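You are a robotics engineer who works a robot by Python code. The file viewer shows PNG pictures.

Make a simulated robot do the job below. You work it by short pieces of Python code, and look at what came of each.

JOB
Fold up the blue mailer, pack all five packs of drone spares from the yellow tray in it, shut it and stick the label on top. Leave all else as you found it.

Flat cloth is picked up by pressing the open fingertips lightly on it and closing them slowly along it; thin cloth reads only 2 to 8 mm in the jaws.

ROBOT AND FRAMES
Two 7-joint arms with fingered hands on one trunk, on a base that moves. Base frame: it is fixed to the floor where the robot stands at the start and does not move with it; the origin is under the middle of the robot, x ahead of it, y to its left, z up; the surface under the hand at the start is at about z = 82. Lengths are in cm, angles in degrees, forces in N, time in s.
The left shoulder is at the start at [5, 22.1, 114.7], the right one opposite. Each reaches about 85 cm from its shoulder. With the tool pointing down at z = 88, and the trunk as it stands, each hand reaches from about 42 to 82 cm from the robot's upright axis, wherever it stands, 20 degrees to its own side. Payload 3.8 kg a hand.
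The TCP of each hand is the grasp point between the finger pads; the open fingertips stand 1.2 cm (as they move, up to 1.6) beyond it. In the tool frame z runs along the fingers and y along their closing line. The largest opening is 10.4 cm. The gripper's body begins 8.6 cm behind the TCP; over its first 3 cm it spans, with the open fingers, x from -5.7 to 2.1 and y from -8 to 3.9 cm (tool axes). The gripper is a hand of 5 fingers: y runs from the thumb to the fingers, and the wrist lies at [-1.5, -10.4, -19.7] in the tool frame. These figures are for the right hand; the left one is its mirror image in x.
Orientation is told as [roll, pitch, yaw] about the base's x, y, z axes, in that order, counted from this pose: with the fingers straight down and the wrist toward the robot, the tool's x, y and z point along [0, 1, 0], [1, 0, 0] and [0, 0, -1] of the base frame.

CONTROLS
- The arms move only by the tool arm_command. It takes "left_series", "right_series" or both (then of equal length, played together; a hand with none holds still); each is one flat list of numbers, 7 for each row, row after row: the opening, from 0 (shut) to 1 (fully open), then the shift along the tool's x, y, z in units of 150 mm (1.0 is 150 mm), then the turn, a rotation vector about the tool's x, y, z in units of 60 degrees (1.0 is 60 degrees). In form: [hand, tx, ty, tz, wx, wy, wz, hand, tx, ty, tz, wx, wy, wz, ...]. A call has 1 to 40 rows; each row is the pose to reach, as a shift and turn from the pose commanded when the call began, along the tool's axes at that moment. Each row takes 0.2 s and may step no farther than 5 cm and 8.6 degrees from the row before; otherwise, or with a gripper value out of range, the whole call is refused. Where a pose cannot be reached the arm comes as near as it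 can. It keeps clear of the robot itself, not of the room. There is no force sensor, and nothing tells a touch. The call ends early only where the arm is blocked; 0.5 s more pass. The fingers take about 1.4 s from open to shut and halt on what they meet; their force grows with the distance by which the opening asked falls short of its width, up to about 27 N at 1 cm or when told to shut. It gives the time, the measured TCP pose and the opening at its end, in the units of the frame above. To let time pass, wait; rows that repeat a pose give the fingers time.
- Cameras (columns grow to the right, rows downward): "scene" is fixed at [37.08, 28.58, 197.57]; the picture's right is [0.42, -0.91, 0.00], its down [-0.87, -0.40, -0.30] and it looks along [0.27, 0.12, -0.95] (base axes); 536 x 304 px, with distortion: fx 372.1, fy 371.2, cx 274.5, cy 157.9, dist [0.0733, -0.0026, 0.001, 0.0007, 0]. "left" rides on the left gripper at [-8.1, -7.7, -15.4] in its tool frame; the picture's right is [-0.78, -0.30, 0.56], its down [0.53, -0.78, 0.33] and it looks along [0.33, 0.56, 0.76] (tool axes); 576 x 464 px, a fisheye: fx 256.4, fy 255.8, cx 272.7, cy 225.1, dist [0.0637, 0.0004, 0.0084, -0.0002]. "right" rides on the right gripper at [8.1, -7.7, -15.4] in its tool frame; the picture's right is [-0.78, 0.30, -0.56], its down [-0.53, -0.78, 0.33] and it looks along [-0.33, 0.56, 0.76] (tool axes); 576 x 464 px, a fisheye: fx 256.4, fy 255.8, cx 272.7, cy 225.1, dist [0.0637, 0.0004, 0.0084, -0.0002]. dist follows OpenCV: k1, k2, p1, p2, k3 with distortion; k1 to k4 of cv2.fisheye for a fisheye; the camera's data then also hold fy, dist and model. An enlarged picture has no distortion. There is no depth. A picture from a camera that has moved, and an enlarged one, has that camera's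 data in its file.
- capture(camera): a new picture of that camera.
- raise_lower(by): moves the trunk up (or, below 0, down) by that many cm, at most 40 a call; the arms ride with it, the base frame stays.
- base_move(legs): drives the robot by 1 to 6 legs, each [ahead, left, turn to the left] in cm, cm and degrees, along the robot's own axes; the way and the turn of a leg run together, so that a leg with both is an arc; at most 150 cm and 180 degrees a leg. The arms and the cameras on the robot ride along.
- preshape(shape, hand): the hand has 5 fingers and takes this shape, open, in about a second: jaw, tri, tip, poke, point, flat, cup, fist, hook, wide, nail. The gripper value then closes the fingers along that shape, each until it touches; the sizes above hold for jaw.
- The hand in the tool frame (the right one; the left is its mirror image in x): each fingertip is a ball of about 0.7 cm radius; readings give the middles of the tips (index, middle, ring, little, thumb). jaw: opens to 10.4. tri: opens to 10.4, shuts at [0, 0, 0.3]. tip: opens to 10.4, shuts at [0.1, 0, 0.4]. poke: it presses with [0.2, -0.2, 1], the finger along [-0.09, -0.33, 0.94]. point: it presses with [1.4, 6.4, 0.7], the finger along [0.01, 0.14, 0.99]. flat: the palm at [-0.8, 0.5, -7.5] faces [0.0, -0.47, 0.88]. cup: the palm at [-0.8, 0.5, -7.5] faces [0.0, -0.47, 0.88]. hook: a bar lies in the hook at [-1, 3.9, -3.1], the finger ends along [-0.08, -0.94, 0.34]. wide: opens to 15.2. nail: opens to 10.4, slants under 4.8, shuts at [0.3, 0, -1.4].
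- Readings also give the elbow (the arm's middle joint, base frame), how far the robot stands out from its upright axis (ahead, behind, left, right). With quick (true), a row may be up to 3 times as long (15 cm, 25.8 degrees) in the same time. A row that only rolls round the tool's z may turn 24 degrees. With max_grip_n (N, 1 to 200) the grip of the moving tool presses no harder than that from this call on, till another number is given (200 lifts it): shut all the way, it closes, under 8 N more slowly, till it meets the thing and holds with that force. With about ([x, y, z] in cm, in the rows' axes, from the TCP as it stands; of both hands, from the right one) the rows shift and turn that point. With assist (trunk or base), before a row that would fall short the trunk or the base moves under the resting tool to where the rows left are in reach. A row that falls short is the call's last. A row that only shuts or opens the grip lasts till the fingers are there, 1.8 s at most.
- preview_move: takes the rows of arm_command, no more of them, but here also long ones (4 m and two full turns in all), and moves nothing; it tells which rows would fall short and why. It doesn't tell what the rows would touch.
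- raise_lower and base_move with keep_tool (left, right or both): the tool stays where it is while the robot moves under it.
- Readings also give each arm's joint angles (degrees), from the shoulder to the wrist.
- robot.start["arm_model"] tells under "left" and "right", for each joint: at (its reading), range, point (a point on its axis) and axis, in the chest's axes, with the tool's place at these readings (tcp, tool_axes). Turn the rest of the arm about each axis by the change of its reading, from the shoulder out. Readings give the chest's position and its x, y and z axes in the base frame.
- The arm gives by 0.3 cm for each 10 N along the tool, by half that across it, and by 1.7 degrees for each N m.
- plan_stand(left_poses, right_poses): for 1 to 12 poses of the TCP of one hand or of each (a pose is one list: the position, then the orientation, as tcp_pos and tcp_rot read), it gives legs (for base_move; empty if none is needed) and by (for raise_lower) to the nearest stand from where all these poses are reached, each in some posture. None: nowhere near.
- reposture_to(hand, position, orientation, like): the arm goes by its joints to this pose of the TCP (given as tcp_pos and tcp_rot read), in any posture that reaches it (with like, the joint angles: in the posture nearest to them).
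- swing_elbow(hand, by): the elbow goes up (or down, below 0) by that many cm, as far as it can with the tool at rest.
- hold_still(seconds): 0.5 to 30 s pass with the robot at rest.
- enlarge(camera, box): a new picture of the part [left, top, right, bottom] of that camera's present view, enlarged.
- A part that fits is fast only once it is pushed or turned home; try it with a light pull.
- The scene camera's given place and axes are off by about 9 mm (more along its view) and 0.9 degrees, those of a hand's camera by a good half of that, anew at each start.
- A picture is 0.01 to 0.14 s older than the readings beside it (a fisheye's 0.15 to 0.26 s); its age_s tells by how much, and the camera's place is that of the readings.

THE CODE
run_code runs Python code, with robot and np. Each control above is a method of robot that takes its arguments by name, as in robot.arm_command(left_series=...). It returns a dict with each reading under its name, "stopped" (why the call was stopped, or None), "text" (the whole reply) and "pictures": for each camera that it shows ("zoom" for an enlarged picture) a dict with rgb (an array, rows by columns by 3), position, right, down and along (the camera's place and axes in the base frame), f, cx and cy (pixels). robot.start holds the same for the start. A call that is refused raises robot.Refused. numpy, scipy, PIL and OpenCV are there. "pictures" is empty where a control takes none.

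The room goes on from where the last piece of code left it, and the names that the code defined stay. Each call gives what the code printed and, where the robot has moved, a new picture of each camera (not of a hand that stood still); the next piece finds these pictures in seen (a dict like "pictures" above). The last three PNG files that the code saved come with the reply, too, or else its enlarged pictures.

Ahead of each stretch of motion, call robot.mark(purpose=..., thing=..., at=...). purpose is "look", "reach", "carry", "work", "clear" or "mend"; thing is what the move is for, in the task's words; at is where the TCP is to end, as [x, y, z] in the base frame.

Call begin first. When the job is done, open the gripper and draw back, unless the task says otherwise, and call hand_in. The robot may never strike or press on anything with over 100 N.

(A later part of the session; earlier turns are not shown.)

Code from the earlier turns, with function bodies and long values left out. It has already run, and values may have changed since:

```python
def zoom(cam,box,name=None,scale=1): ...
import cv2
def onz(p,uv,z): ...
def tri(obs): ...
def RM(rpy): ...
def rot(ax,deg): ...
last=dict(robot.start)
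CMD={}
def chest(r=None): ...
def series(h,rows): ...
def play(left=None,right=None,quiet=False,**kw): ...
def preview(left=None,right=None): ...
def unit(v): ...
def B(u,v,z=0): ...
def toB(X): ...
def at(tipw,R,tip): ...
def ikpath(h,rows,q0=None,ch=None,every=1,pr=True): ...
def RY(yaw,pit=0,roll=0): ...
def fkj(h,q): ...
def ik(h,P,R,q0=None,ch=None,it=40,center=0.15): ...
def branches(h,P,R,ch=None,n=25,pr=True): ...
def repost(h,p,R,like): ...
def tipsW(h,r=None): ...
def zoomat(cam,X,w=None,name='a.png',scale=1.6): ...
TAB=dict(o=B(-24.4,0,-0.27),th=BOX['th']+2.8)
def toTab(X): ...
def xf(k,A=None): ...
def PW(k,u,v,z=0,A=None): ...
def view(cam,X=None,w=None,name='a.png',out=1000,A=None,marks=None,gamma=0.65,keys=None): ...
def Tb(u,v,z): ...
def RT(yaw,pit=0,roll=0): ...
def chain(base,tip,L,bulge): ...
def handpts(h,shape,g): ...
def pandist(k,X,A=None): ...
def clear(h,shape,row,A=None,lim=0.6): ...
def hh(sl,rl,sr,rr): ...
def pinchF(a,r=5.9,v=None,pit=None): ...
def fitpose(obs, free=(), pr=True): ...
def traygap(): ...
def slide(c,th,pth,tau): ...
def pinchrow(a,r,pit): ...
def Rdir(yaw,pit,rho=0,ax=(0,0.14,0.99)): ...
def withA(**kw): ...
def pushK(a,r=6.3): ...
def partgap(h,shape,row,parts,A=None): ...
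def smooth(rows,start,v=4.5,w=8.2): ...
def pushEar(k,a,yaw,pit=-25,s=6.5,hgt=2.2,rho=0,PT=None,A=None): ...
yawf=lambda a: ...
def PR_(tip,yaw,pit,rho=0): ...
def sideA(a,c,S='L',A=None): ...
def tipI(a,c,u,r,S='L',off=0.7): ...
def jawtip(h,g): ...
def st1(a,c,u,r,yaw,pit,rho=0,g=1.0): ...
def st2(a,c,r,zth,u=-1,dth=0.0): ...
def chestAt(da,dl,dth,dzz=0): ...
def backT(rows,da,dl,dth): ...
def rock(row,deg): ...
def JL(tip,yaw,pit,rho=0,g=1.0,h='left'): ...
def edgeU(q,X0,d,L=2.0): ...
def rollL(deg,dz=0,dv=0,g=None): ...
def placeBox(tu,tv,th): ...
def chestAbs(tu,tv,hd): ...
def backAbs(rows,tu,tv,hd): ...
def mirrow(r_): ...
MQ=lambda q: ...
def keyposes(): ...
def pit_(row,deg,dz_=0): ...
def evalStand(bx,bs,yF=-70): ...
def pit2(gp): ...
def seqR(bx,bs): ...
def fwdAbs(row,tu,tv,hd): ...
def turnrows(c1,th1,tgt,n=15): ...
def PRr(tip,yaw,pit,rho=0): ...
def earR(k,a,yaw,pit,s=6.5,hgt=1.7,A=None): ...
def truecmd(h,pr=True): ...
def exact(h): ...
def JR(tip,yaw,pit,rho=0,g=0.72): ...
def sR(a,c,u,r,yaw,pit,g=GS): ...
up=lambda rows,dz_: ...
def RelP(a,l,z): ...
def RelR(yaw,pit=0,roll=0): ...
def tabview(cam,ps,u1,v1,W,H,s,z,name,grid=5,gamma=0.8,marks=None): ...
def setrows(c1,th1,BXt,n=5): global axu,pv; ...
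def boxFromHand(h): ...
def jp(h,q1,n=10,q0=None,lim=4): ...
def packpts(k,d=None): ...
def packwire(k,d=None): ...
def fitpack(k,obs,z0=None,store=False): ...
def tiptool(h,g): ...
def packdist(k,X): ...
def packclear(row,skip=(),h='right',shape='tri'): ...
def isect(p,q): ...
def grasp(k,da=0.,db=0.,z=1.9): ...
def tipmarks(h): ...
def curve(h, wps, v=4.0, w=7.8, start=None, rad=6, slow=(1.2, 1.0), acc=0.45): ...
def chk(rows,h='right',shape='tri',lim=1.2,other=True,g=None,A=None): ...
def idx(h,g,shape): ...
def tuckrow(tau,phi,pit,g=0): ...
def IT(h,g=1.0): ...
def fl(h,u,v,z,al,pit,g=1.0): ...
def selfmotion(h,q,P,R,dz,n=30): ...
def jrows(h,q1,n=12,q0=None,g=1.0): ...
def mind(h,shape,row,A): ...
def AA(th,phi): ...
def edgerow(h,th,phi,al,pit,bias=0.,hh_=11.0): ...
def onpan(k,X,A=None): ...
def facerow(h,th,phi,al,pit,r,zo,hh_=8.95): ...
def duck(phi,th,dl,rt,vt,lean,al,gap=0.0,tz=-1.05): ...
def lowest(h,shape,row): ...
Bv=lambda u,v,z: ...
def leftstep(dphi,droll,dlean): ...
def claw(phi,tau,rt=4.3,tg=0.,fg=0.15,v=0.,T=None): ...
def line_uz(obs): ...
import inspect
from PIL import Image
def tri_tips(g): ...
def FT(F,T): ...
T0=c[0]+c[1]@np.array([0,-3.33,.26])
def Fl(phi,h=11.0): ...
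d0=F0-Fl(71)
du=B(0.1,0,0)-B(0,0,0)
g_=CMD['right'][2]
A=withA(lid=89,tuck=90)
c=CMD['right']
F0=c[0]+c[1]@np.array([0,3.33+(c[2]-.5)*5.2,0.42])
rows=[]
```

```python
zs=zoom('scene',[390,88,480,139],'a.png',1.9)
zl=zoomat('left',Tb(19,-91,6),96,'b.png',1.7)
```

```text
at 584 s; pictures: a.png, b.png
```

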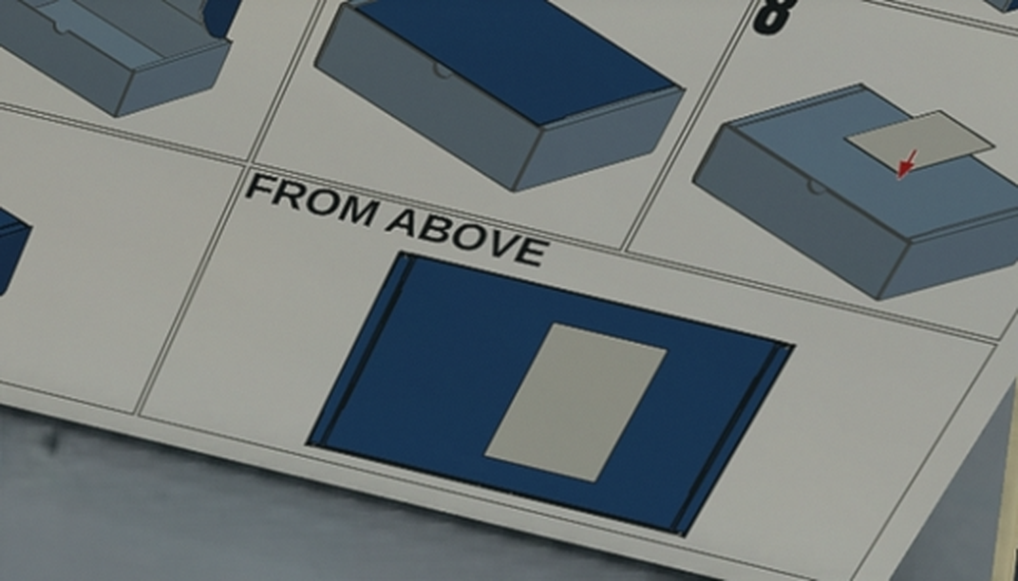

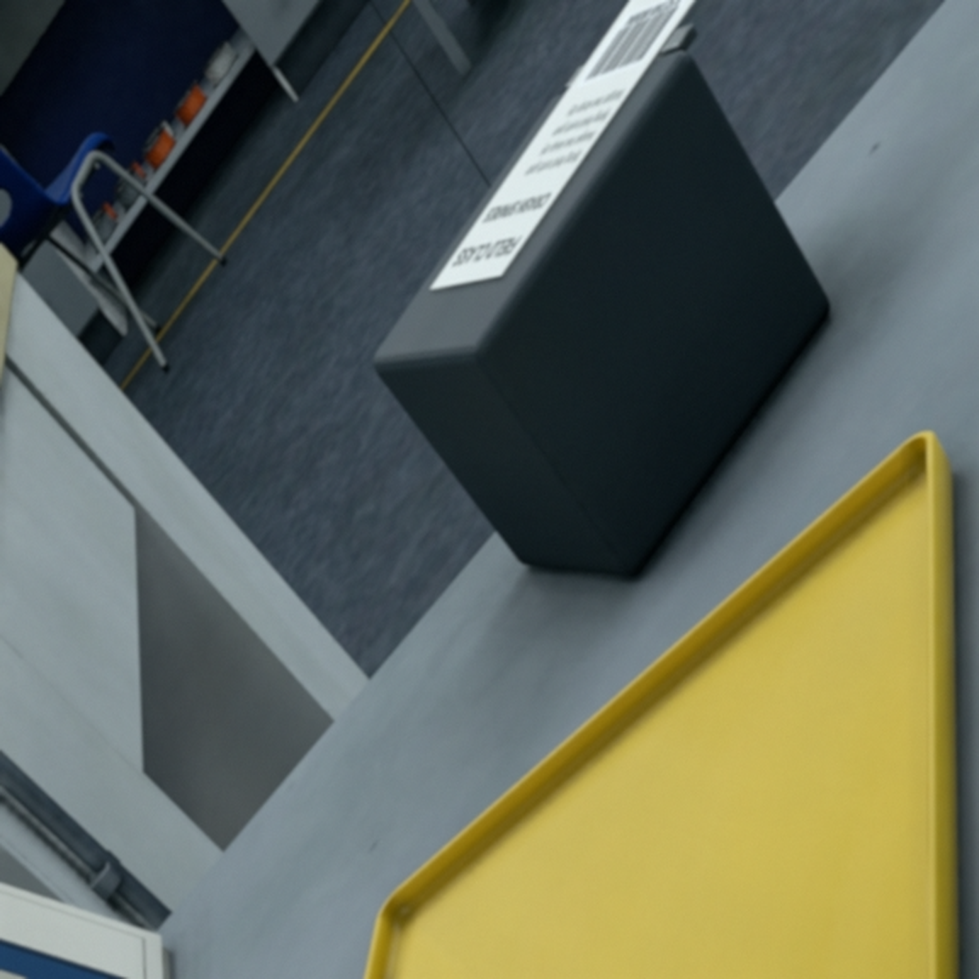

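```python
Hm=cv2.getPerspectiveTransform(np.float32([[402,252],[796,345],[685,536],[305,443]]),np.float32([[8.43,12.95],[8.43,-12.95],[-8.43,-12.95],[-8.43,12.95]]))
lab=cv2.perspectiveTransform(np.float32([[[554,322],[667,350],[597,482],[484,454]]]),Hm)[0]; print(lab.round(2),lab.mean(0))
qs=view('scene',Tb(17,-91,8),90,'a.png',A=A,keys=[],gamma=0.9)
ql=view('left',Tb(14,-91,11),96,'b.png',keys=[],gamma=0.7)
```

```text
[[ 5.83  1.79]
 [ 5.74 -5.71]
 [-5.84 -5.94]
 [-5.8   1.72]] [-0.02 -2.04]
at 588 s; pictures: a.png, b.png
```

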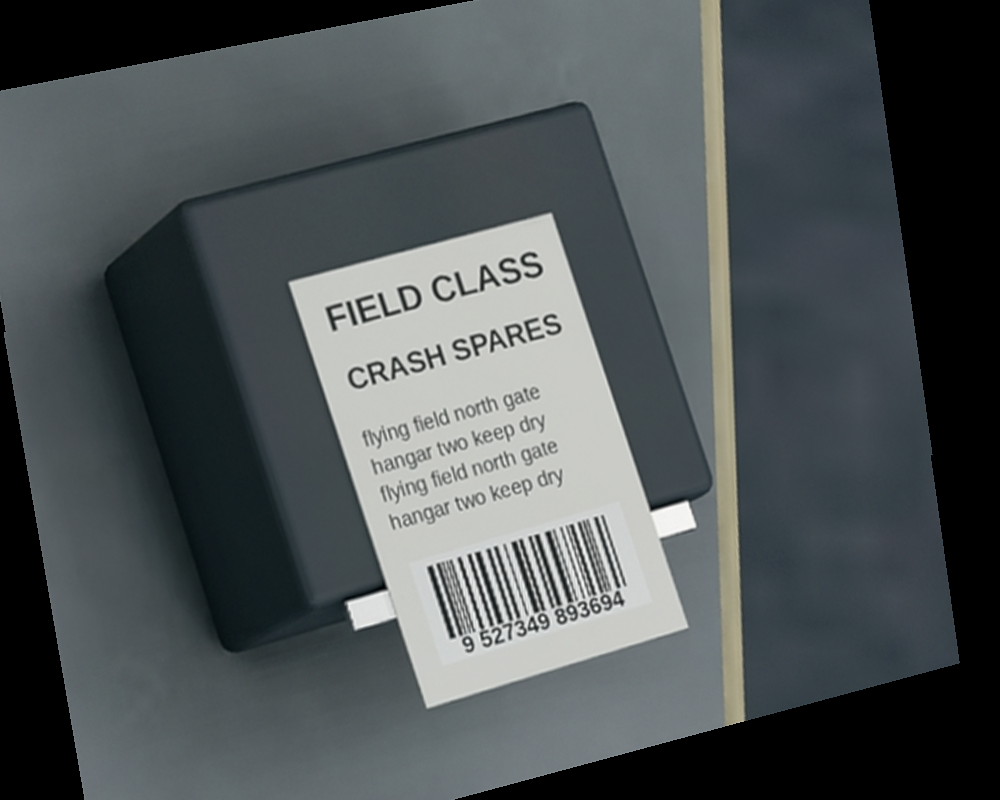

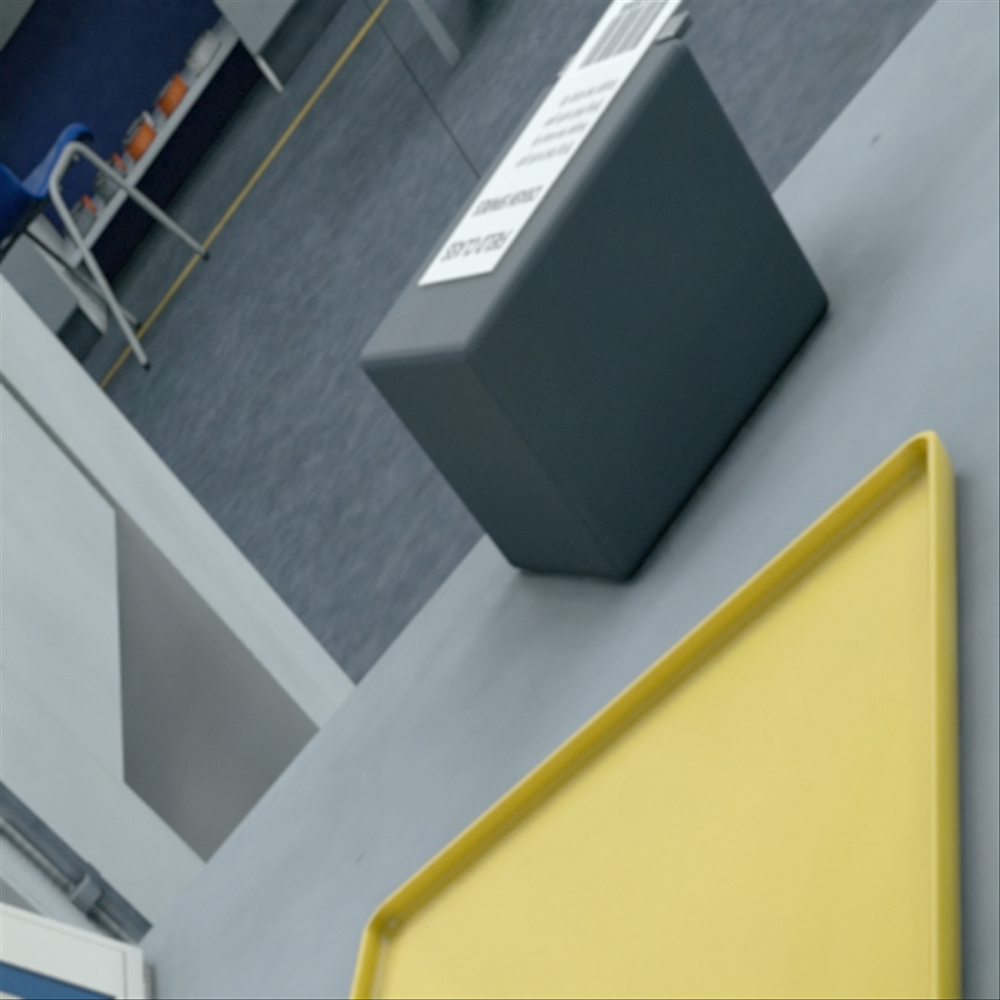

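```python
for a,b in [((289,282),(494,271)),((552,212),(419,286)),((105,272),(628,580)),((228,652),(829,305))]:
    X,e=tri([(qs,a),(ql,b)]); print(X.round(2),toTab(X).round(2),np.round(e,2))
for z in (91,92,93,94):
    P=onz(qs,[(289,282),(552,212),(689,627),(427,709)],z); print(z,toTab(P)[:,:2].round(1).tolist(),np.linalg.norm(P-np.roll(P,-1,0),axis=1).round(2), np.degrees(np.arctan2(*(P[0]+P[1]-P[2]-P[3])[[1,0]])).round(1))
print(TAB); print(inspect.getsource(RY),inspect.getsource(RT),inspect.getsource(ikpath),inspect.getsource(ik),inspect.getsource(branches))
print({k:v for k,v in last.items() if k not in('pictures','text')})
```

```text
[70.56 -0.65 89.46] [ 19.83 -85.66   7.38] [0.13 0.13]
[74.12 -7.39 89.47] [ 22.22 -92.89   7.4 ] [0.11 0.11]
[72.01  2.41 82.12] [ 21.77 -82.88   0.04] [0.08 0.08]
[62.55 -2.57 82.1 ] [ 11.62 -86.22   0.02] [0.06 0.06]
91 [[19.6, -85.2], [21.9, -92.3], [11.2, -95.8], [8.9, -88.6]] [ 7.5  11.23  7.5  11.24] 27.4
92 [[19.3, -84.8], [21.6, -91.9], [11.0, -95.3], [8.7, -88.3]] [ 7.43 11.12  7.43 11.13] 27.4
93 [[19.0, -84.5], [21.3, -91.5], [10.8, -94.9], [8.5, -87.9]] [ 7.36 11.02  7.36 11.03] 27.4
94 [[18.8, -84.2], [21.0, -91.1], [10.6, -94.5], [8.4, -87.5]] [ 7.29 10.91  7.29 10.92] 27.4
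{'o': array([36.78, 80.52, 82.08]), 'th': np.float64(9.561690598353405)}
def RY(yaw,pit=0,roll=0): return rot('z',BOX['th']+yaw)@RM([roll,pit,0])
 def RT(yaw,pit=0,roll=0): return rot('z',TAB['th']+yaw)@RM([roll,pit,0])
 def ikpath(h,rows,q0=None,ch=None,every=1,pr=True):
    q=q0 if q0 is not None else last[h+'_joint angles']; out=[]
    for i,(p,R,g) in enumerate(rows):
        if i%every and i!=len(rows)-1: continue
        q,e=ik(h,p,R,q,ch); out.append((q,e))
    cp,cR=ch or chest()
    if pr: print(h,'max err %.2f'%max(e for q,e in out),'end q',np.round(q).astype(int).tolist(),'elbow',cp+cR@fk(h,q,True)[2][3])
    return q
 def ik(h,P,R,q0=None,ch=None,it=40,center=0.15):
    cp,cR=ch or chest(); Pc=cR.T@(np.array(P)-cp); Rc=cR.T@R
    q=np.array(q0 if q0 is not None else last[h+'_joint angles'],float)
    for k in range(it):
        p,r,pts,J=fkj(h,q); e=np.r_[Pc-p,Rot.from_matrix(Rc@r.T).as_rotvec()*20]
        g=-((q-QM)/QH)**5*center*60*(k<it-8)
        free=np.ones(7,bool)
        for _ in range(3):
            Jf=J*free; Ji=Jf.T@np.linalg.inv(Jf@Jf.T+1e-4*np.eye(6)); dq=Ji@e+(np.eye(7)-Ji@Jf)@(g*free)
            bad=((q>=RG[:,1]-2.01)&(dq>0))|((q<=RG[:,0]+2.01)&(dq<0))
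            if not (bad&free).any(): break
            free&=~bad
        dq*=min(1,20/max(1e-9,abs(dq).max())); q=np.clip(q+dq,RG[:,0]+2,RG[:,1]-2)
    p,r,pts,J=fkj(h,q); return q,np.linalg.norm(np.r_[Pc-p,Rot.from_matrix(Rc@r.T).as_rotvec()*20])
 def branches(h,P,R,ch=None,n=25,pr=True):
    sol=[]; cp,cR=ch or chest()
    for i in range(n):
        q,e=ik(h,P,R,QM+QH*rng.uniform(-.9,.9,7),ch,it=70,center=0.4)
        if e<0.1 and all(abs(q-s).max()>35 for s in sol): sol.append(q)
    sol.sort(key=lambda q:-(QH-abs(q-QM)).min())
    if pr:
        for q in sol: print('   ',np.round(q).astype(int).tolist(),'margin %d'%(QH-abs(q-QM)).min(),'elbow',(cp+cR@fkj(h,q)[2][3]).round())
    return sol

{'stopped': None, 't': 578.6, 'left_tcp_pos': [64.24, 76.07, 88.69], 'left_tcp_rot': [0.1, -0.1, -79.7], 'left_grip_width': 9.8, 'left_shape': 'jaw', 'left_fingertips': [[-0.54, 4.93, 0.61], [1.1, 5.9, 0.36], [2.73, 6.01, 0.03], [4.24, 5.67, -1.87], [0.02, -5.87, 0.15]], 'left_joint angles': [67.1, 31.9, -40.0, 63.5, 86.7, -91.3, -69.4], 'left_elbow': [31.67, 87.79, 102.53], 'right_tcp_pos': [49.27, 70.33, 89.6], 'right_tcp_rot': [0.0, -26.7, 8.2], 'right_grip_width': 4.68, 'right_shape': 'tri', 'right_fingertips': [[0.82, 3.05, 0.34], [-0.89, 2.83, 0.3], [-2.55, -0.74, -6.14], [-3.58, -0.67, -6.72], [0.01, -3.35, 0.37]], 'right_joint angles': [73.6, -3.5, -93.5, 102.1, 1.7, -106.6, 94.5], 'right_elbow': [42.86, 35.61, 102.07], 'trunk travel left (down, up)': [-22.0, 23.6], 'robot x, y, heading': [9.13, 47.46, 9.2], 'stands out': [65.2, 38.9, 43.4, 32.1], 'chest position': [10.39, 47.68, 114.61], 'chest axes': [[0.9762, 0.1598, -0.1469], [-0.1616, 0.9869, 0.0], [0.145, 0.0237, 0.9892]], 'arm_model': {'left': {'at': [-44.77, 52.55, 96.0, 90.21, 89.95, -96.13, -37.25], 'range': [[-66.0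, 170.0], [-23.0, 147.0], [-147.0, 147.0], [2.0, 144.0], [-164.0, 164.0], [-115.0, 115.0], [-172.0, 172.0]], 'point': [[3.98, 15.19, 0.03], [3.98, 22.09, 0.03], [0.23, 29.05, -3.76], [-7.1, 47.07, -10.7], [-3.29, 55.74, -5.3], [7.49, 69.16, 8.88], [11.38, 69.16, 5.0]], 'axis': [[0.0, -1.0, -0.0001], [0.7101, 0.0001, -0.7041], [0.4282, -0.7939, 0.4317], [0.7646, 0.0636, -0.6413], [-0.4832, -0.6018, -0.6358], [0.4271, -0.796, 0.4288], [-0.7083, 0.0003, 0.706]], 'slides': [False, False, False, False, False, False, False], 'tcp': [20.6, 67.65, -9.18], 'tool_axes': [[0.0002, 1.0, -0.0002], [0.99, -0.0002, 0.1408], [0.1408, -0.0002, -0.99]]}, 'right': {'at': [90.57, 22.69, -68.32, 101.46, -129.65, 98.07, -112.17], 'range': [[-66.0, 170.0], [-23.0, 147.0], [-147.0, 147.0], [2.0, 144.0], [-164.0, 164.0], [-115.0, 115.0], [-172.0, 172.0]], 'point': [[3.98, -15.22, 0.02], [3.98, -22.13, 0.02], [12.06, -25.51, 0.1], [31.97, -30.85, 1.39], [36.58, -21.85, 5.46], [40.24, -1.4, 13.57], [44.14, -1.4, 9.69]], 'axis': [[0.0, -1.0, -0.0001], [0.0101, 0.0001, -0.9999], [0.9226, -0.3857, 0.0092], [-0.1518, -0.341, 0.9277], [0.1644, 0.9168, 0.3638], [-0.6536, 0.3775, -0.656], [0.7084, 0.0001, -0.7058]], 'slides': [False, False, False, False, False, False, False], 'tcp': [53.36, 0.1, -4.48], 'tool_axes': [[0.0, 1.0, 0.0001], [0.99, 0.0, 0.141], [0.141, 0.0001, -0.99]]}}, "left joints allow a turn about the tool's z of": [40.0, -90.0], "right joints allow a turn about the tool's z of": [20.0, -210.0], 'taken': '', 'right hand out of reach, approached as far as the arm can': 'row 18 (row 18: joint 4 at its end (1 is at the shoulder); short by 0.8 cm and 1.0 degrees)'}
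at 588 s; pictures: none, as the robot has not moved
```

```python
ZL=89.46
LC=onz(qs,[(289,282),(552,212),(689,627),(427,709)],ZL); print(LC.round(2),np.linalg.norm(LC-np.roll(LC,-1,0),axis=1).round(2))
ax=unit(LC[0]+LC[1]-LC[2]-LC[3]); LYAW=np.degrees(np.arctan2(ax[1],ax[0])); LN=(LC[2]+LC[3])/2; print('near edge',LN,toTab(LN),'yaw',LYAW)
RL=rot('z',LYAW)
toL=lambda X:(np.array(X)-LN)@RL
Lw=lambda a,b,c=0:LN+RL@np.array([a,b,c],float)
print('bar',toL(onz(qs,[(345,602),(354,629),(696,527),(688,501)],ZL-0.15)).round(2))
print('body',toL(onz(qs,[(182,203),(587,101),(712,490),(308,608)],ZL-0.15)).round(2))
for g in (0,0.2):
    S,N=handpts('right','tri',g)
    for s,n in zip(S,N):
        if n[:2] in('th','id','wr','ca') : print(g,n,s.round(1))
Image.fromarray(robot.capture(camera='right')['pictures']['right']['rgb']).save('a.png')
```

```text
[[ 70.7   -0.65  89.46]
 [ 74.23  -7.39  89.46]
 [ 64.12 -12.64  89.46]
 [ 60.58  -5.9   89.46]] [ 7.61 11.39  7.61 11.4 ]
near edge [62.35 -9.27 89.46] [ 10.3  -92.79   7.38] yaw 27.44157869024715
bar [[ 3.17  4.97 -0.15]
 [ 2.45  4.96 -0.15]
 [ 2.46 -4.96 -0.15]
 [ 3.17 -4.98 -0.15]]
body [[14.06  5.86 -0.15]
 [14.06 -5.85 -0.15]
 [ 3.27 -5.74 -0.15]
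 [ 3.28  5.96 -0.15]]
0 idx1 [ 0.6  3.2 -7.9  1. ]
0 idx1 [ 0.6  3.2 -6.8  1. ]
0 idx1 [ 0.7  3.1 -5.8  1. ]
0 idx1 [ 0.7  3.1 -4.7  0.9]
0 idx1 [ 0.7  3.1 -3.6  0.9]
0 idx2 [ 0.7  3.1 -3.6  0.8]
0 idx2 [ 0.8  2.6 -2.5  0.8]
0 idx2 [ 0.8  2.2 -1.3  0.8]
0 idx3 [ 0.8  2.2 -1.3  0.8]
0 idx3 [ 0.8  1.7 -0.8  0.8]
0 idx3 [ 0.9  1.3 -0.3  0.7]
0 idxT [0.9 0.7 0.3 0.7]
0 th1 [ 0.5 -2.3 -9.6  1.9]
0 th1 [ 0.4 -2.5 -8.5  1.7]
0 th1 [ 0.4 -2.6 -7.3  1.6]
0 th1 [ 0.3 -2.8 -6.2  1.5]
0 th1 [ 0.3 -3.  -5.1  1.3]
0 th2 [ 0.3 -3.  -5.1  1.1]
0 th2 [ 0.2 -2.7 -4.   1.1]
0 th2 [ 0.2 -2.4 -2.9  1. ]
0 th2 [ 0.1 -2.2 -1.7  1. ]
0 th3 [ 0.1 -2.2 -1.7  0.9]
0 th3 [ 0.1 -1.8 -1.1  0.8]
0 th3 [ 0.  -1.3 -0.5  0.7]
0 thT [ 0.  -0.7  0.3  0.7]
0 wrist [ -1.5  -6.5 -14.5   3.6]
0 wrist [ -1.5  -7.8 -16.2   4. ]
0 wrist [ -1.5  -9.1 -18.    4.4]
0 wrist [ -1.5 -10.4 -19.7   4.8]
0 cam [  8.6  -8.5 -16.6   2.8]
0 cam [  8.   -8.5 -17.    1. ]
0 cam [  6.5  -8.4 -16.9   1. ]
0 cam [  5.   -8.2 -16.8   1. ]
0 cam [  3.5  -8.1 -16.6   1. ]
0 cam [  2.   -8.  -16.5   1. ]
0.2 idx1 [ 0.6  3.2 -7.9  1. ]
0.2 idx1 [ 0.6  3.4 -6.8  1. ]
0.2 idx1 [ 0.7  3.6 -5.8  1. ]
0.2 idx1 [ 0.7  3.8 -4.7  0.9]
0.2 idx1 [ 0.7  3.9 -3.7  0.9]
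0.2 idx2 [ 0.7  3.9 -3.7  0.8]
0.2 idx2 [ 0.8  3.6 -2.5  0.8]
0.2 idx2 [ 0.8  3.3 -1.3  0.8]
0.2 idx3 [ 0.8  3.3 -1.3  0.8]
0.2 idx3 [ 0.8  2.8 -0.8  0.8]
0.2 idx3 [ 0.9  2.3 -0.3  0.7]
0.2 idxT [0.9 1.7 0.3 0.7]
0.2 th1 [ 0.5 -2.3 -9.6  1.9]
0.2 th1 [ 0.4 -2.6 -8.5  1.7]
0.2 th1 [ 0.4 -2.9 -7.4  1.6]
0.2 th1 [ 0.3 -3.3 -6.3  1.5]
0.2 th1 [ 0.3 -3.6 -5.2  1.3]
0.2 th2 [ 0.3 -3.6 -5.2  1.1]
0.2 th2 [ 0.2 -3.4 -4.1  1.1]
0.2 th2 [ 0.2 -3.3 -2.9  1. ]
0.2 th2 [ 0.1 -3.1 -1.8  1. ]
0.2 th3 [ 0.1 -3.1 -1.8  0.9]
0.2 th3 [ 0.1 -2.7 -1.2  0.8]
0.2 th3 [ 0.  -2.3 -0.6  0.7]
0.2 thT [ 0.  -1.8  0.3  0.7]
0.2 wrist [ -1.5  -6.5 -14.5   3.6]
0.2 wrist [ -1.5  -7.8 -16.2   4. ]
0.2 wrist [ -1.5  -9.1 -18.    4.4]
0.2 wrist [ -1.5 -10.4 -19.7   4.8]
0.2 cam [  8.6  -8.5 -16.6   2.8]
0.2 cam [  8.   -8.5 -17.    1. ]
0.2 cam [  6.5  -8.4 -16.9   1. ]
0.2 cam [  5.   -8.2 -16.8   1. ]
0.2 cam [  3.5  -8.1 -16.6   1. ]
0.2 cam [  2.   -8.  -16.5   1. ]
at 590 s; pictures: a.png
```

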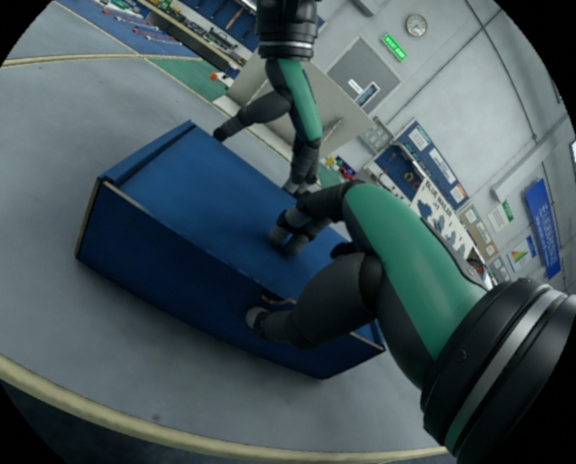

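```python
def RLb(dl,yaw=0): return rot('z',LYAW+yaw)@RM([0,-(90-dl),0])
for dl in (10,15,20):
    R_=RLb(dl); p=at(Lw(1.3,0,0),R_,[0,0,0.33]); print('pick',dl,p.round(1),clear('right','tri',[p,R_,0.3],lim=4)); branches('right',p,R_,n=20)
for dl in (22,30):
    R_=RY(0,-(90-dl)); p=B(-3.9,-2,11); print('place',dl); branches('right',p,R_,n=20)
```

```text
pick 10 [63.2 -8.8 89.5] table:th1 3.3 table:th2 3.3 table:th3 3.4 table:wrist 1.0
    [30, 56, -21, 12, 16, 96, 60] margin 9 elbow [30.  4. 99.]
    [32, 50, 38, 12, -43, 97, 65] margin 9 elbow [31.  5. 99.]
    [37, 48, 71, 11, 100, -100, -113] margin 9 elbow [31.  5. 99.]
    [39, 60, -81, 11, -111, -99, -124] margin 9 elbow [31.  5. 99.]
pick 15 [63.2 -8.8 89.5] table:th1 3.8 table:th2 3.6 table:th3 3.6 table:wrist 2.3
    [12, 55, 12, 31, -5, 84, 64] margin 28 elbow [26.  3. 98.]
    [22, 69, -48, 31, 47, 88, 52] margin 26 elbow [ 27.   1. 102.]
    [35, 71, -77, 31, -116, -92, -131] margin 22 elbow [ 28.   1. 104.]
    [30, 41, 67, 31, 105, -95, -103] margin 20 elbow [30.  7. 95.]
pick 20 [63.2 -8.8 89.6] table:th2 3.9 table:th3 3.9 table:wrist 3.6
    [10, 49, 35, 39, -32, 80, 73] margin 34 elbow [25.  4. 96.]
    [6, 70, -22, 39, 32, 80, 54] margin 34 elbow [ 24.   0. 103.]
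    [34, 77, -77, 39, -118, -87, -133] margin 27 elbow [ 27.  -0. 106.]
    [27, 39, 65, 39, 105, -91, -99] margin 23 elbow [29.  8. 94.]
place 22
    [24, -2, -72, 97, -87, -73, 80] margin 20 elbow [26. 32. 86.]
    [18, -4, -67, 97, 87, 67, -100] margin 18 elbow [23. 32. 86.]
place 30
    [24, -4, -70, 101, -78, -74, 72] margin 19 elbow [26. 32. 86.]
    [19, -5, -67, 101, 98, 69, -108] margin 17 elbow [23. 33. 86.]
at 590 s; pictures: none, as the robot has not moved
```

```python
c=CMD['right']; ub=B(1,0,0)-B(0,0,0); up=np.array([0,0,1.])
rows=[[c[0]-0.3*ub+0.15*up,c[1],c[2]],[c[0]-0.7*ub+0.7*up,c[1],c[2]],[c[0]-1.2*ub+1.7*up,RY(0,-28),c[2]],[c[0]-1.7*ub+3.0*up,RY(0,-30),c[2]],[c[0]-2.2*ub+4.5*up,RY(0,-33),c[2]]]
robot.mark(purpose='clear',thing='mailer lid',at=rows[-1][0].tolist())
r=play(right=rows); print(toB(tipsW('right')).round(2))
A=withA(lid=89,tuck=90)
view('right',None,None,'a.png',A=A,keys=[],gamma=0.55)
view('left',None,None,'c.png',A=A,keys=[],gamma=0.55)
view('scene',B(0,0,6),130,'b.png',A=A,keys=[],gamma=0.6)
```

```text
t 591.4 stopped None
left [64.23 76.1  88.64] [  0.   -0.1 -80. ] w 9.49 jaw err [ 0.01  0.   -0.01] 0.2 q [67, 32, -40, 64, 87, -91, -70]
right [47.4  70.13 93.82] [  0.2 -32.7   8. ] w 5.51 tri err [ 0.05  0.05 -0.13] 0.3 q [73, -5, -92, 107, -5, -114, 91]
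[[ -4.97   0.87  13.02]
 [ -5.05  -0.84  12.99]
 [-11.75  -2.49  15.7 ]
 [-12.23  -3.59  16.23]
 [-11.     0.02   9.24]]
at 594 s; pictures: scene, right, a.png, c.png, b.png
```

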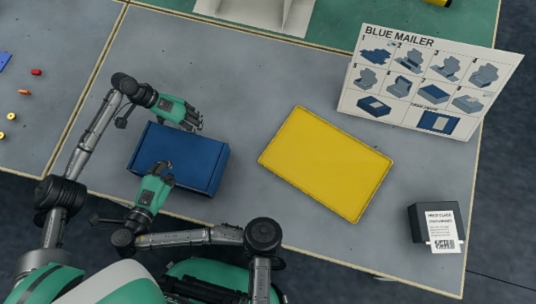

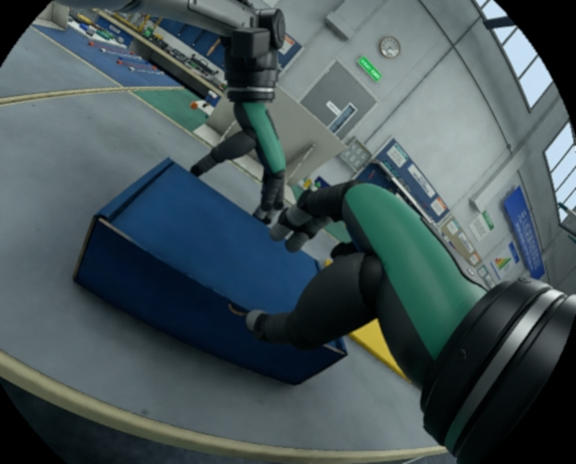

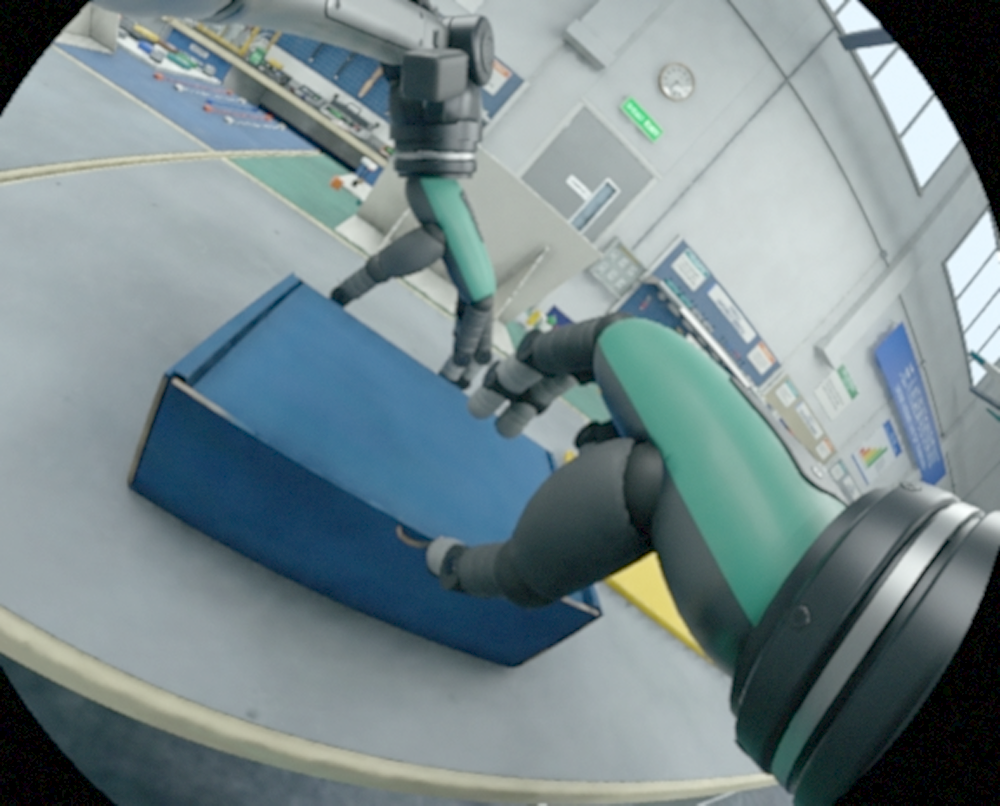

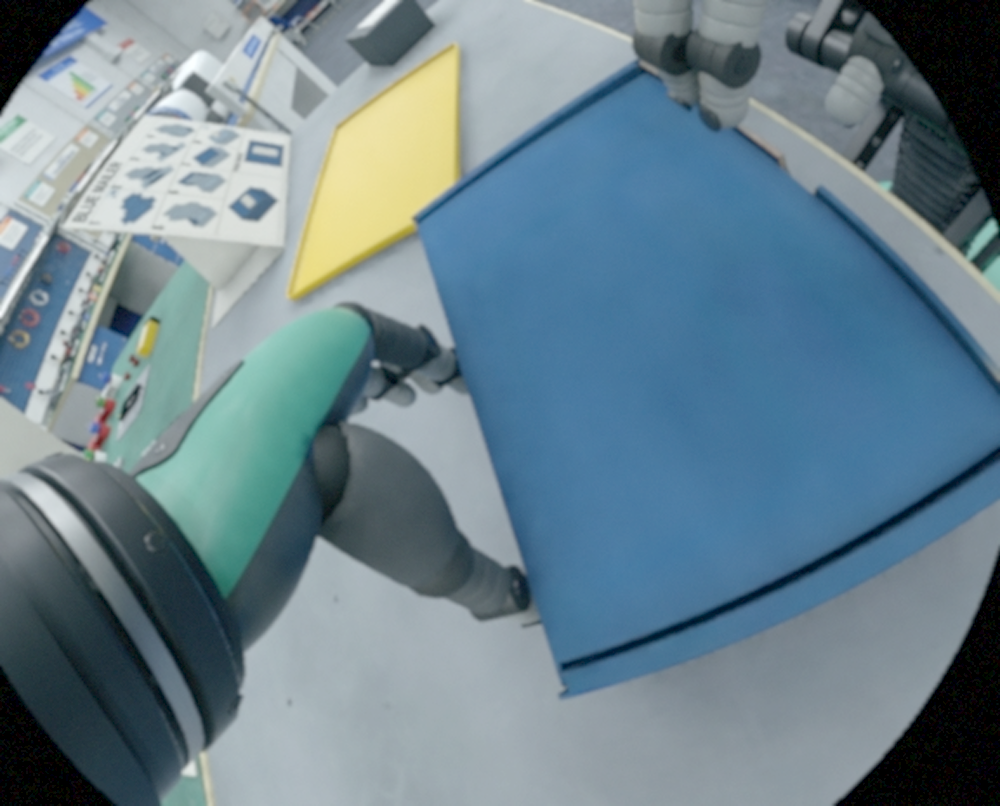

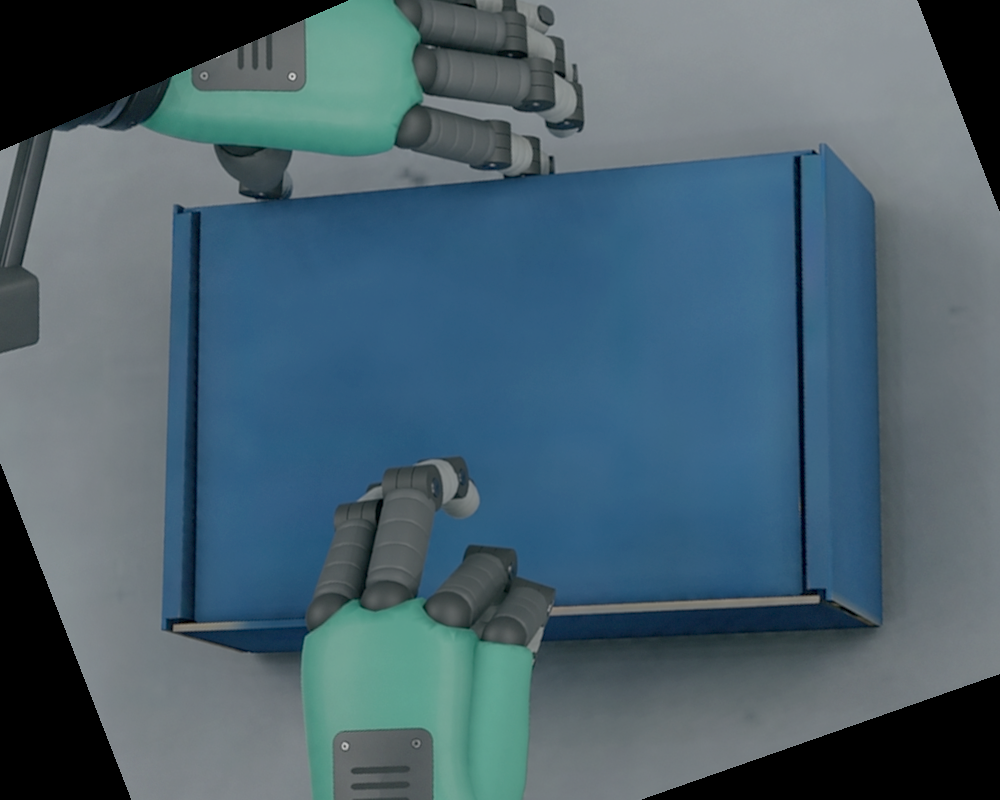

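```python
DL_=17
Rp=RLb(DL_); pre=at(Lw(-4.0,0,0.0),Rp,[0,0,0.33]); print(toTab(CMD['right'][0]),toTab(pre))
wps=[(Tb(8,-35,15),RT(2,-40),0.45),(Tb(6,-70,14),RT(10,-58),0.35),(pre,Rp,0.3)]
rowsR=curve('right',wps,v=4.3,rad=15)
print(len(rowsR))
q=last['right_joint angles']
for i,r_ in enumerate(rowsR):
    q,e=ik('right',r_[0],r_[1],q)
    if i%2==0 or i==len(rowsR)-1: print(i,toTab(r_[0]).round(1),np.round(q).astype(int).tolist(),round(e,2),clear('right','tri',r_,A=A,lim=2.5))
preview(right=rowsR)
```

```text
[  8.69 -12.06  11.87] [  6.19 -94.12   7.48]
23
0 [  8.6 -13.6  12.1] [41, -6, -75, 111, -40, -102, 61] 0.0 F:thT 2.2
2 [  8.5 -19.3  13. ] [16, -5, -62, 123, -56, -85, 43] 0.0 
4 [  8.2 -27.5  14. ] [6, 5, -54, 139, -52, -77, 37] 0.0 
6 [  7.9 -35.8  14.7] [1, 12, -46, 142, -54, -70, 40] 4.05 
8 [  7.5 -44.1  14.9] [2, 58, -43, 142, -62, -61, 92] 7.27 
10 [  7.  -52.2  14.8] [32, 102, -74, 142, -74, -57, 143] 5.5 
12 [  6.6 -60.6  14.4] [44, 118, -86, 142, -82, -53, 158] 1.38 
14 [  6.3 -68.7  13.5] [30, 120, -80, 132, -88, -64, 170] 0.91 
16 [  6.1 -76.8  12.1] [16, 112, -73, 119, -89, -77, 170] 5.03 
18 [  6.1 -84.9  10.1] [13, 105, -73, 104, -89, -84, 170] 8.21 
20 [  6.2 -91.3   8.3] [13, 100, -73, 93, -88, -86, 170] 11.11 
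22 [  6.2 -94.1   7.5] [15, 98, -75, 88, -88, -86, 170] 12.45 
right hand would fall short: row 6, 7, 8, 9, 10, 11, 12, 13, 14, 15, 16, 17, 18, 19, 20, 21, 22, 23 (row 6: joint 4 at its end (1 is at the shoulder); short by 1.2 cm and 0.0 degrees; another posture of the arm reaches the last pose; with assist the robot looks for a place from which the rows are in reach)
right fingertips at the last pose, as now bent (base frame): [[59.4, -9.9, 92.8], [60.1, -11.4, 92.7], [54.8, -16.0, 90.5], [54.7, -17.3, 90.6], [57.8, -11.6, 86.0]]
at 595 s; pictures: scene
```

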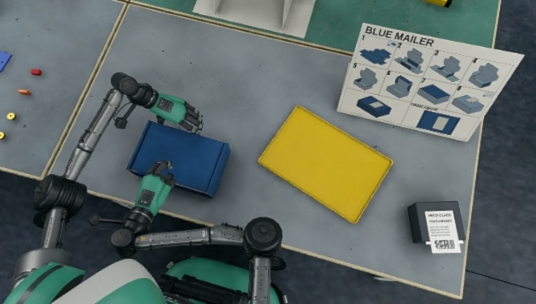

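```python
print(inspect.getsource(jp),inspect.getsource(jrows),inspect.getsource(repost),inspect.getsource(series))
def pv(rows,h='right'):
    idx=np.unique(np.round(np.linspace(0,len(rows)-1,min(len(rows),40))).astype(int))
    t=robot.preview_move(**{h+'_series':series(h,[rows[i] for i in idx])})['text']; return t.split('\n')[0][:260]
for um,zm,pm,ym in [(20,15,-45,5),(20,15,-60,5),(20,15,-73,5),(24,20,-73,10),(18,22,-73,10),(18,22,-85,10),(22,16,-45,-20),(22,16,-65,-20),(22,16,-73,20)]:
    wps=[(Tb(um-3,-33,max(zm,17)),RT(ym*.6,-33+(pm+33)*.8),0.45),(Tb(um,-58,zm),RT(ym,pm),0.4),(Tb(7,-83,13),RT(15,-70),0.35),(pre,Rp,0.3)]
    rowsR=curve('right',wps,v=4.3,rad=15); print(um,zm,pm,ym,len(rowsR),pv(rowsR))
```

```text
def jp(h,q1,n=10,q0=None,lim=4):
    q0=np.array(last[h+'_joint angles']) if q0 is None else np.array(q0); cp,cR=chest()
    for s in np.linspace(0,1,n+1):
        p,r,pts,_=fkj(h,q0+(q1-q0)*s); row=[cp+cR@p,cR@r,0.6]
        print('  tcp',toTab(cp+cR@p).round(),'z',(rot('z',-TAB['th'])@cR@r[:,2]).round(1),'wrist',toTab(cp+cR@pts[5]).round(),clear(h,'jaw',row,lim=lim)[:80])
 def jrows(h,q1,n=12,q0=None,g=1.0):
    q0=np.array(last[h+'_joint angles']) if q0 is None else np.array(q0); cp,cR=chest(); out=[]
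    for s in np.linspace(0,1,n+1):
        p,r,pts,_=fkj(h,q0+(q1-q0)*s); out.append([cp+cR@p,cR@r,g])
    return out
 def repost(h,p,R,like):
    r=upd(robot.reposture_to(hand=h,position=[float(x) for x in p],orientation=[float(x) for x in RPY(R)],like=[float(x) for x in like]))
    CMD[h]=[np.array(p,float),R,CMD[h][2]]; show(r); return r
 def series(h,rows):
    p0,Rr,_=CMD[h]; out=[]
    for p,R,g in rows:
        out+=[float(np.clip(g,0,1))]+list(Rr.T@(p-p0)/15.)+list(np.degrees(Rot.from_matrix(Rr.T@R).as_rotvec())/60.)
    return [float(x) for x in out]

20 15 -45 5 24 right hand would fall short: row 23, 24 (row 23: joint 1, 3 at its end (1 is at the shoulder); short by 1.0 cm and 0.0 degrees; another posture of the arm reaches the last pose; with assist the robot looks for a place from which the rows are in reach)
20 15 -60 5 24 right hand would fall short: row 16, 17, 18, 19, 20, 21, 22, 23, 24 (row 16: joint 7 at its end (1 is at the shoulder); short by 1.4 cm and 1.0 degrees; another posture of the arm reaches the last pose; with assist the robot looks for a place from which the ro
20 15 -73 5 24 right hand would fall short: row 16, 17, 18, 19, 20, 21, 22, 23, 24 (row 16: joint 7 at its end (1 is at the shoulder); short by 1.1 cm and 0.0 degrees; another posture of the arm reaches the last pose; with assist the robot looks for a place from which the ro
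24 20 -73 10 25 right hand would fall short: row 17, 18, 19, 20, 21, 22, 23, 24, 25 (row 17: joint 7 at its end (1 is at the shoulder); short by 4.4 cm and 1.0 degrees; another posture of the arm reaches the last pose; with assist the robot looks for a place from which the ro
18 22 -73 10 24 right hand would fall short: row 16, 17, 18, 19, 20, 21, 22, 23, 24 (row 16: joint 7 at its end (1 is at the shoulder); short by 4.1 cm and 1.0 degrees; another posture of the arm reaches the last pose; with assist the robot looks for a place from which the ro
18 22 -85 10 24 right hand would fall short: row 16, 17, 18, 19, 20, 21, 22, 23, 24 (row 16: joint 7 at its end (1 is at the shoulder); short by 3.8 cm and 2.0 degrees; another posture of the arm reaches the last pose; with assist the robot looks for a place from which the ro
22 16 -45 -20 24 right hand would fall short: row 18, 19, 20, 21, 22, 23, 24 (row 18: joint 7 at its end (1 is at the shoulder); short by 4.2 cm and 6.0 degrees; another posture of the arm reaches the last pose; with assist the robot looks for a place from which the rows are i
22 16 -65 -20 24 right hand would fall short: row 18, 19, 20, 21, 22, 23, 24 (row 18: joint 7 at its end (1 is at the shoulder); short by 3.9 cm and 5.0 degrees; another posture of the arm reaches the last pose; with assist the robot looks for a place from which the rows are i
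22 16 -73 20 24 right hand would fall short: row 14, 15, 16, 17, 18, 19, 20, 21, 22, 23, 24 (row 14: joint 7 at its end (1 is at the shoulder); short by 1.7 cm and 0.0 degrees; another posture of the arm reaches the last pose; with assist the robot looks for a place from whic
at 595 s; pictures: scene
```

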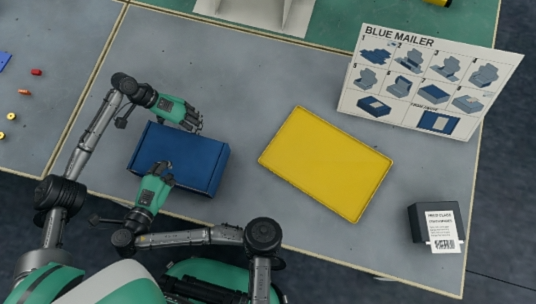

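```python
sol=branches('right',pre,Rp,n=40)
def jsum(h,q0,q1,n=12):
    q0=np.array(q0,float); cp,cR=chest()
    for s in np.linspace(0,1,n+1):
        p,r,pts,_=fkj(h,q0+(q1-q0)*s); row=[cp+cR@p,cR@r,0.3]
        print('  tcp',toTab(row[0]).round(),'z',(rot('z',-TAB['th'])@cR@r[:,2]).round(1),'y',(rot('z',-TAB['th'])@cR@r[:,1]).round(1),'wr',toTab(cp+cR@pts[5]).round(),'el',toTab(cp+cR@pts[3]).round(),clear(h,'tri',row,A=A,lim=2.5)[:70])
for q1 in sol:
    if q1[5]>0 and abs(q1[2])<60:
        print(q1.round()); jsum('right',last['right_joint angles'],q1,10)
```

```text
[-2, 60, 10, 34, 8, 86, 62] margin 28 elbow [ 22.   1. 100.]
    [6, 73, -37, 34, 49, 92, 52] margin 23 elbow [ 24.  -0. 104.]
    [21, 76, -67, 34, -115, -96, -131] margin 19 elbow [ 25.  -0. 105.]
    [22, 42, 70, 34, 109, -97, -100] margin 17 elbow [27.  6. 95.]
[-2. 60. 10. 34.  8. 86. 62.]
  tcp [  9. -12.  12.] z [ 0.5 -0.  -0.8] y [ 0.8 -0.   0.5] wr [-11. -13.  23.] el [ -2. -45.  20.] F:thT 2.0 lid:thT 2.2 tuck:thT 2.2
  tcp [ 16. -12.   8.] z [ 0.4  0.1 -0.9] y [ 0.9 -0.   0.4] wr [ -2. -15.  21.] el [ -3. -48.  16.] lid:idx2 2.1 lid:idx3 0.9 lid:idxT 0.1 lid:mid2 1.8 lid:mid3 0.6 lid:m
  tcp [ 23. -15.   4.] z [ 0.3  0.3 -0.9] y [ 0.9 -0.1  0.3] wr [  7. -21.  18.] el [ -5. -51.  14.] base:th3 2.4 base:thT 1.8 K:idx1 0.2 K:idx2 0.1 K:idx3 -0.2 K:idxT -0.
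  tcp [ 29. -21.  -1.] z [ 0.3  0.4 -0.9] y [ 0.9 -0.1  0.3] wr [ 13. -29.  12.] el [ -7. -55.  11.] base:ring3 2.3 base:ringT 2.2 base:th1 0.9 base:th2 -0.7 base:th3 -0.4
  tcp [ 33. -31.  -6.] z [ 0.4  0.5 -0.8] y [ 0.9 -0.2  0.3] wr [ 16. -39.   6.] el [-10. -58.  10.] eKR:cam 2.1 SR:cam 1.5 PR:cam 1.5 IR:cam 2.1 table:idx1 -0.9 table:idx
  tcp [ 35. -43. -10.] z [ 0.4  0.5 -0.7] y [ 0.9 -0.3  0.4] wr [ 16. -51.   0.] el [-13. -62.   9.] table:cam -0.1 table:idx1 -1.0 table:idx2 1.0 table:lit1 0.9 table:mid
  tcp [ 33. -56. -11.] z [ 0.6  0.5 -0.7] y [ 0.8 -0.3  0.5] wr [ 13. -63.  -4.] el [-17. -65.   9.] table:cam -2.2 table:idx1 0.2 table:mid1 1.2 table:palm -0.0 table:rin
  tcp [ 29. -69. -11.] z [ 0.7  0.4 -0.6] y [ 0.7 -0.3  0.6] wr [  8. -75.  -6.] el [-20. -68.  10.] table:cam -2.8 table:idx1 -0.4 table:idx2 1.5 table:lit1 2.3 table:mid
  tcp [ 22. -80.  -7.] z [ 0.8  0.4 -0.5] y [ 0.6 -0.3  0.8] wr [  0. -86.  -5.] el [-23. -71.  12.] table:cam -2.8 table:idx1 -1.0 table:idx2 -0.8 table:idx3 -0.8 table:i
  tcp [ 14. -89.  -0.] z [ 0.9  0.3 -0.4] y [ 0.5 -0.1  0.9] wr [ -7. -95.  -2.] el [-26. -74.  15.] table:idx3 1.7 table:idxT 1.0 table:lit1 1.8 table:lit2 0.1 table:lit3
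  tcp [  6. -94.   7.] z [ 0.9  0.3 -0.3] y [0.3 0.1 1. ] wr [ -14. -102.    3.] el [-27. -76.  18.] 
[  6.  73. -37.  34.  49.  92.  52.]
  tcp [  9. -12.  12.] z [ 0.5 -0.  -0.8] y [ 0.8 -0.   0.5] wr [-11. -13.  23.] el [ -2. -45.  20.] F:thT 2.0 lid:thT 2.2 tuck:thT 2.2
  tcp [ 14. -13.   4.] z [ 0.4  0.1 -0.9] y [0.9 0.  0.4] wr [ -3. -16.  19.] el [ -3. -49.  17.] base:thT 2.2 F:th1 -0.8 F:th2 -0.6 F:th3 0.8 lid:idx1 0.3 lid:idx2 -0.
  tcp [ 18. -15.  -3.] z [ 0.2  0.2 -1. ] y [1.  0.1 0.2] wr [  4. -21.  13.] el [ -5. -53.  14.] base:idx1 -0.0 base:idx2 -0.8 base:idx3 0.4 base:idxT 2.5 base:lit1 0.
  tcp [ 21. -20. -10.] z [ 0.1  0.3 -0.9] y [1.  0.1 0.1] wr [  9. -29.   7.] el [ -7. -57.  12.] base:idx1 1.4 base:mid1 1.9 base:palm -1.5 base:ring1 2.3 base:th1 -0.
  tcp [ 23. -28. -16.] z [ 0.1  0.4 -0.9] y [1.  0.  0.1] wr [ 12. -38.   0.] el [-10. -60.  11.] base:cam 0.3 eFR:cam 0.2 eKR:cam 1.9 SR:cam -0.2 IR:cam 0.4 DR:cam 0.8
  tcp [ 24. -38. -20.] z [ 0.1  0.5 -0.8] y [ 1.  -0.1  0.1] wr [ 11. -49.  -6.] el [-13. -64.  11.] table:cam -2.8 table:wrist -2.1
  tcp [ 24. -50. -21.] z [ 0.3  0.6 -0.8] y [ 1.  -0.2  0.2] wr [  8. -61.  -9.] el [-17. -68.  11.] table:cam -0.5 table:wrist 1.7
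  tcp [ 22. -64. -19.] z [ 0.5  0.5 -0.7] y [ 0.9 -0.2  0.4] wr [  3. -73. -11.] el [-20. -71.  13.] table:cam 0.2
  tcp [ 18. -77. -13.] z [ 0.7  0.5 -0.6] y [ 0.7 -0.3  0.6] wr [ -3. -85.  -9.] el [-23. -74.  15.] table:cam -1.2 table:idx1 2.1 table:palm 1.9 table:wrist 1.7
  tcp [ 12. -88.  -4.] z [ 0.8  0.3 -0.5] y [ 0.5 -0.1  0.8] wr [ -9. -94.  -4.] el [-25. -76.  18.] table:idx1 0.7 table:idx2 -0.7 table:idx3 -0.8 table:idxT -0.7 table:l
  tcp [  6. -94.   7.] z [ 0.9  0.3 -0.3] y [0.3 0.1 1. ] wr [ -14. -102.    3.] el [-26. -78.  22.]
at 595 s; pictures: none, as the robot has not moved
```

```python
print(toTab(np.r_[last['robot x, y, heading'][:2],82.08]), last['robot x, y, heading'][2]-TAB['th'])
def chAt(u,v,hd):
    cp,cR=chest(); x,y,h0=last['robot x, y, heading']; o=np.array([x,y,0]); n=Tb(u,v,0); n[2]=0; Rz=rot('z',TAB['th']+hd-h0)
    return n+Rz@(cp-o),Rz@cR
pk=at(Lw(1.3,0,0),Rp,[0,0,0.33])
for (u,v,hd) in [(-33,-45,0),(-33,-60,0),(-36,-72,0),(-40,-85,0),(-42,-85,-15),(-42,-90,0)]:
    print(u,v,hd); branches('right',pk,Rp,ch=chAt(u,v,hd),n=16)
```

```text
[-32.75 -28.01   0.  ] -0.36169059835340533
-33 -45 0
    [-13, 24, 39, 91, -32, 56, 73] margin 47 elbow [16. -5. 89.]
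    [23, 93, -72, 91, 74, 80, 12] margin 34 elbow [ 27. -19. 113.]
    [9, 5, 59, 91, 112, -76, -89] margin 28 elbow [23.  5. 85.]
    [-40, 61, 19, 91, -144, -57, -151] margin 19 elbow [ 17. -17. 103.]
    [164, 85, 143, 91, 77, 83, 11] margin 3 elbow [ 28. -19. 114.]
    [29, 93, -78, 91, -107, -80, -168] margin 3 elbow [ 27. -19. 113.]
-33 -60 0
    [21, 90, -70, 114, 79, 73, -14] margin 30 elbow [ 30. -34. 112.]
    [-32, 35, 17, 114, 10, 36, 29] margin 30 elbow [ 13. -24.  94.]
    [-12, -5, 37, 114, 120, -54, -99] margin 17 elbow [15. -5. 86.]
    [-36, 45, 13, 114, -151, -39, -166] margin 6 elbow [ 15. -28.  97.]
    [20, 90, -68, 114, -101, -73, 166] margin 6 elbow [ 30. -34. 112.]
    [167, 90, 144, 114, 79, 73, -14] margin 2 elbow [ 30. -34. 112.]
-36 -72 0
    [15, 72, -57, 120, -97, -59, 145] margin 24 elbow [ 30. -44. 103.]
    [-21, 16, 4, 120, -18, 24, 36] margin 24 elbow [ 12. -27.  88.]
    [-7, 64, -31, 120, 74, 49, -32] margin 24 elbow [ 25. -43. 100.]
    [-21, 37, -6, 120, 36, 27, -8] margin 24 elbow [ 16. -36.  92.]
    [-17, -7, 15, 120, 119, -38, -112] margin 15 elbow [ 12. -16.  87.]
-40 -85 0
    [24, 47, -60, 114, -91, -50, 124] margin 30 elbow [ 31. -49.  93.]
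    [-6, 16, -20, 114, 31, 17, -23] margin 30 elbow [ 17. -38.  86.]
    [-12, -13, -4, 114, 119, -26, -129] margin 9 elbow [ 12. -25.  86.]
-42 -85 -15
    [21, 21, -49, 100, 63, 24, -43] margin 44 elbow [ 20. -42.  87.]
    [7, 4, -29, 100, -12, 14, 15] margin 26 elbow [ 14. -33.  85.]
    [0, -13, -16, 100, 116, -25, -126] margin 10 elbow [ 12. -25.  86.]
-42 -90 0
    [11, 26, -41, 108, 74, 32, -59] margin 36 elbow [ 24. -46.  87.]
    [-9, -18, -8, 108, 120, -24, -136] margin 5 elbow [ 12. -28.  87.]
at 595 s; pictures: none, as the robot has not moved
```

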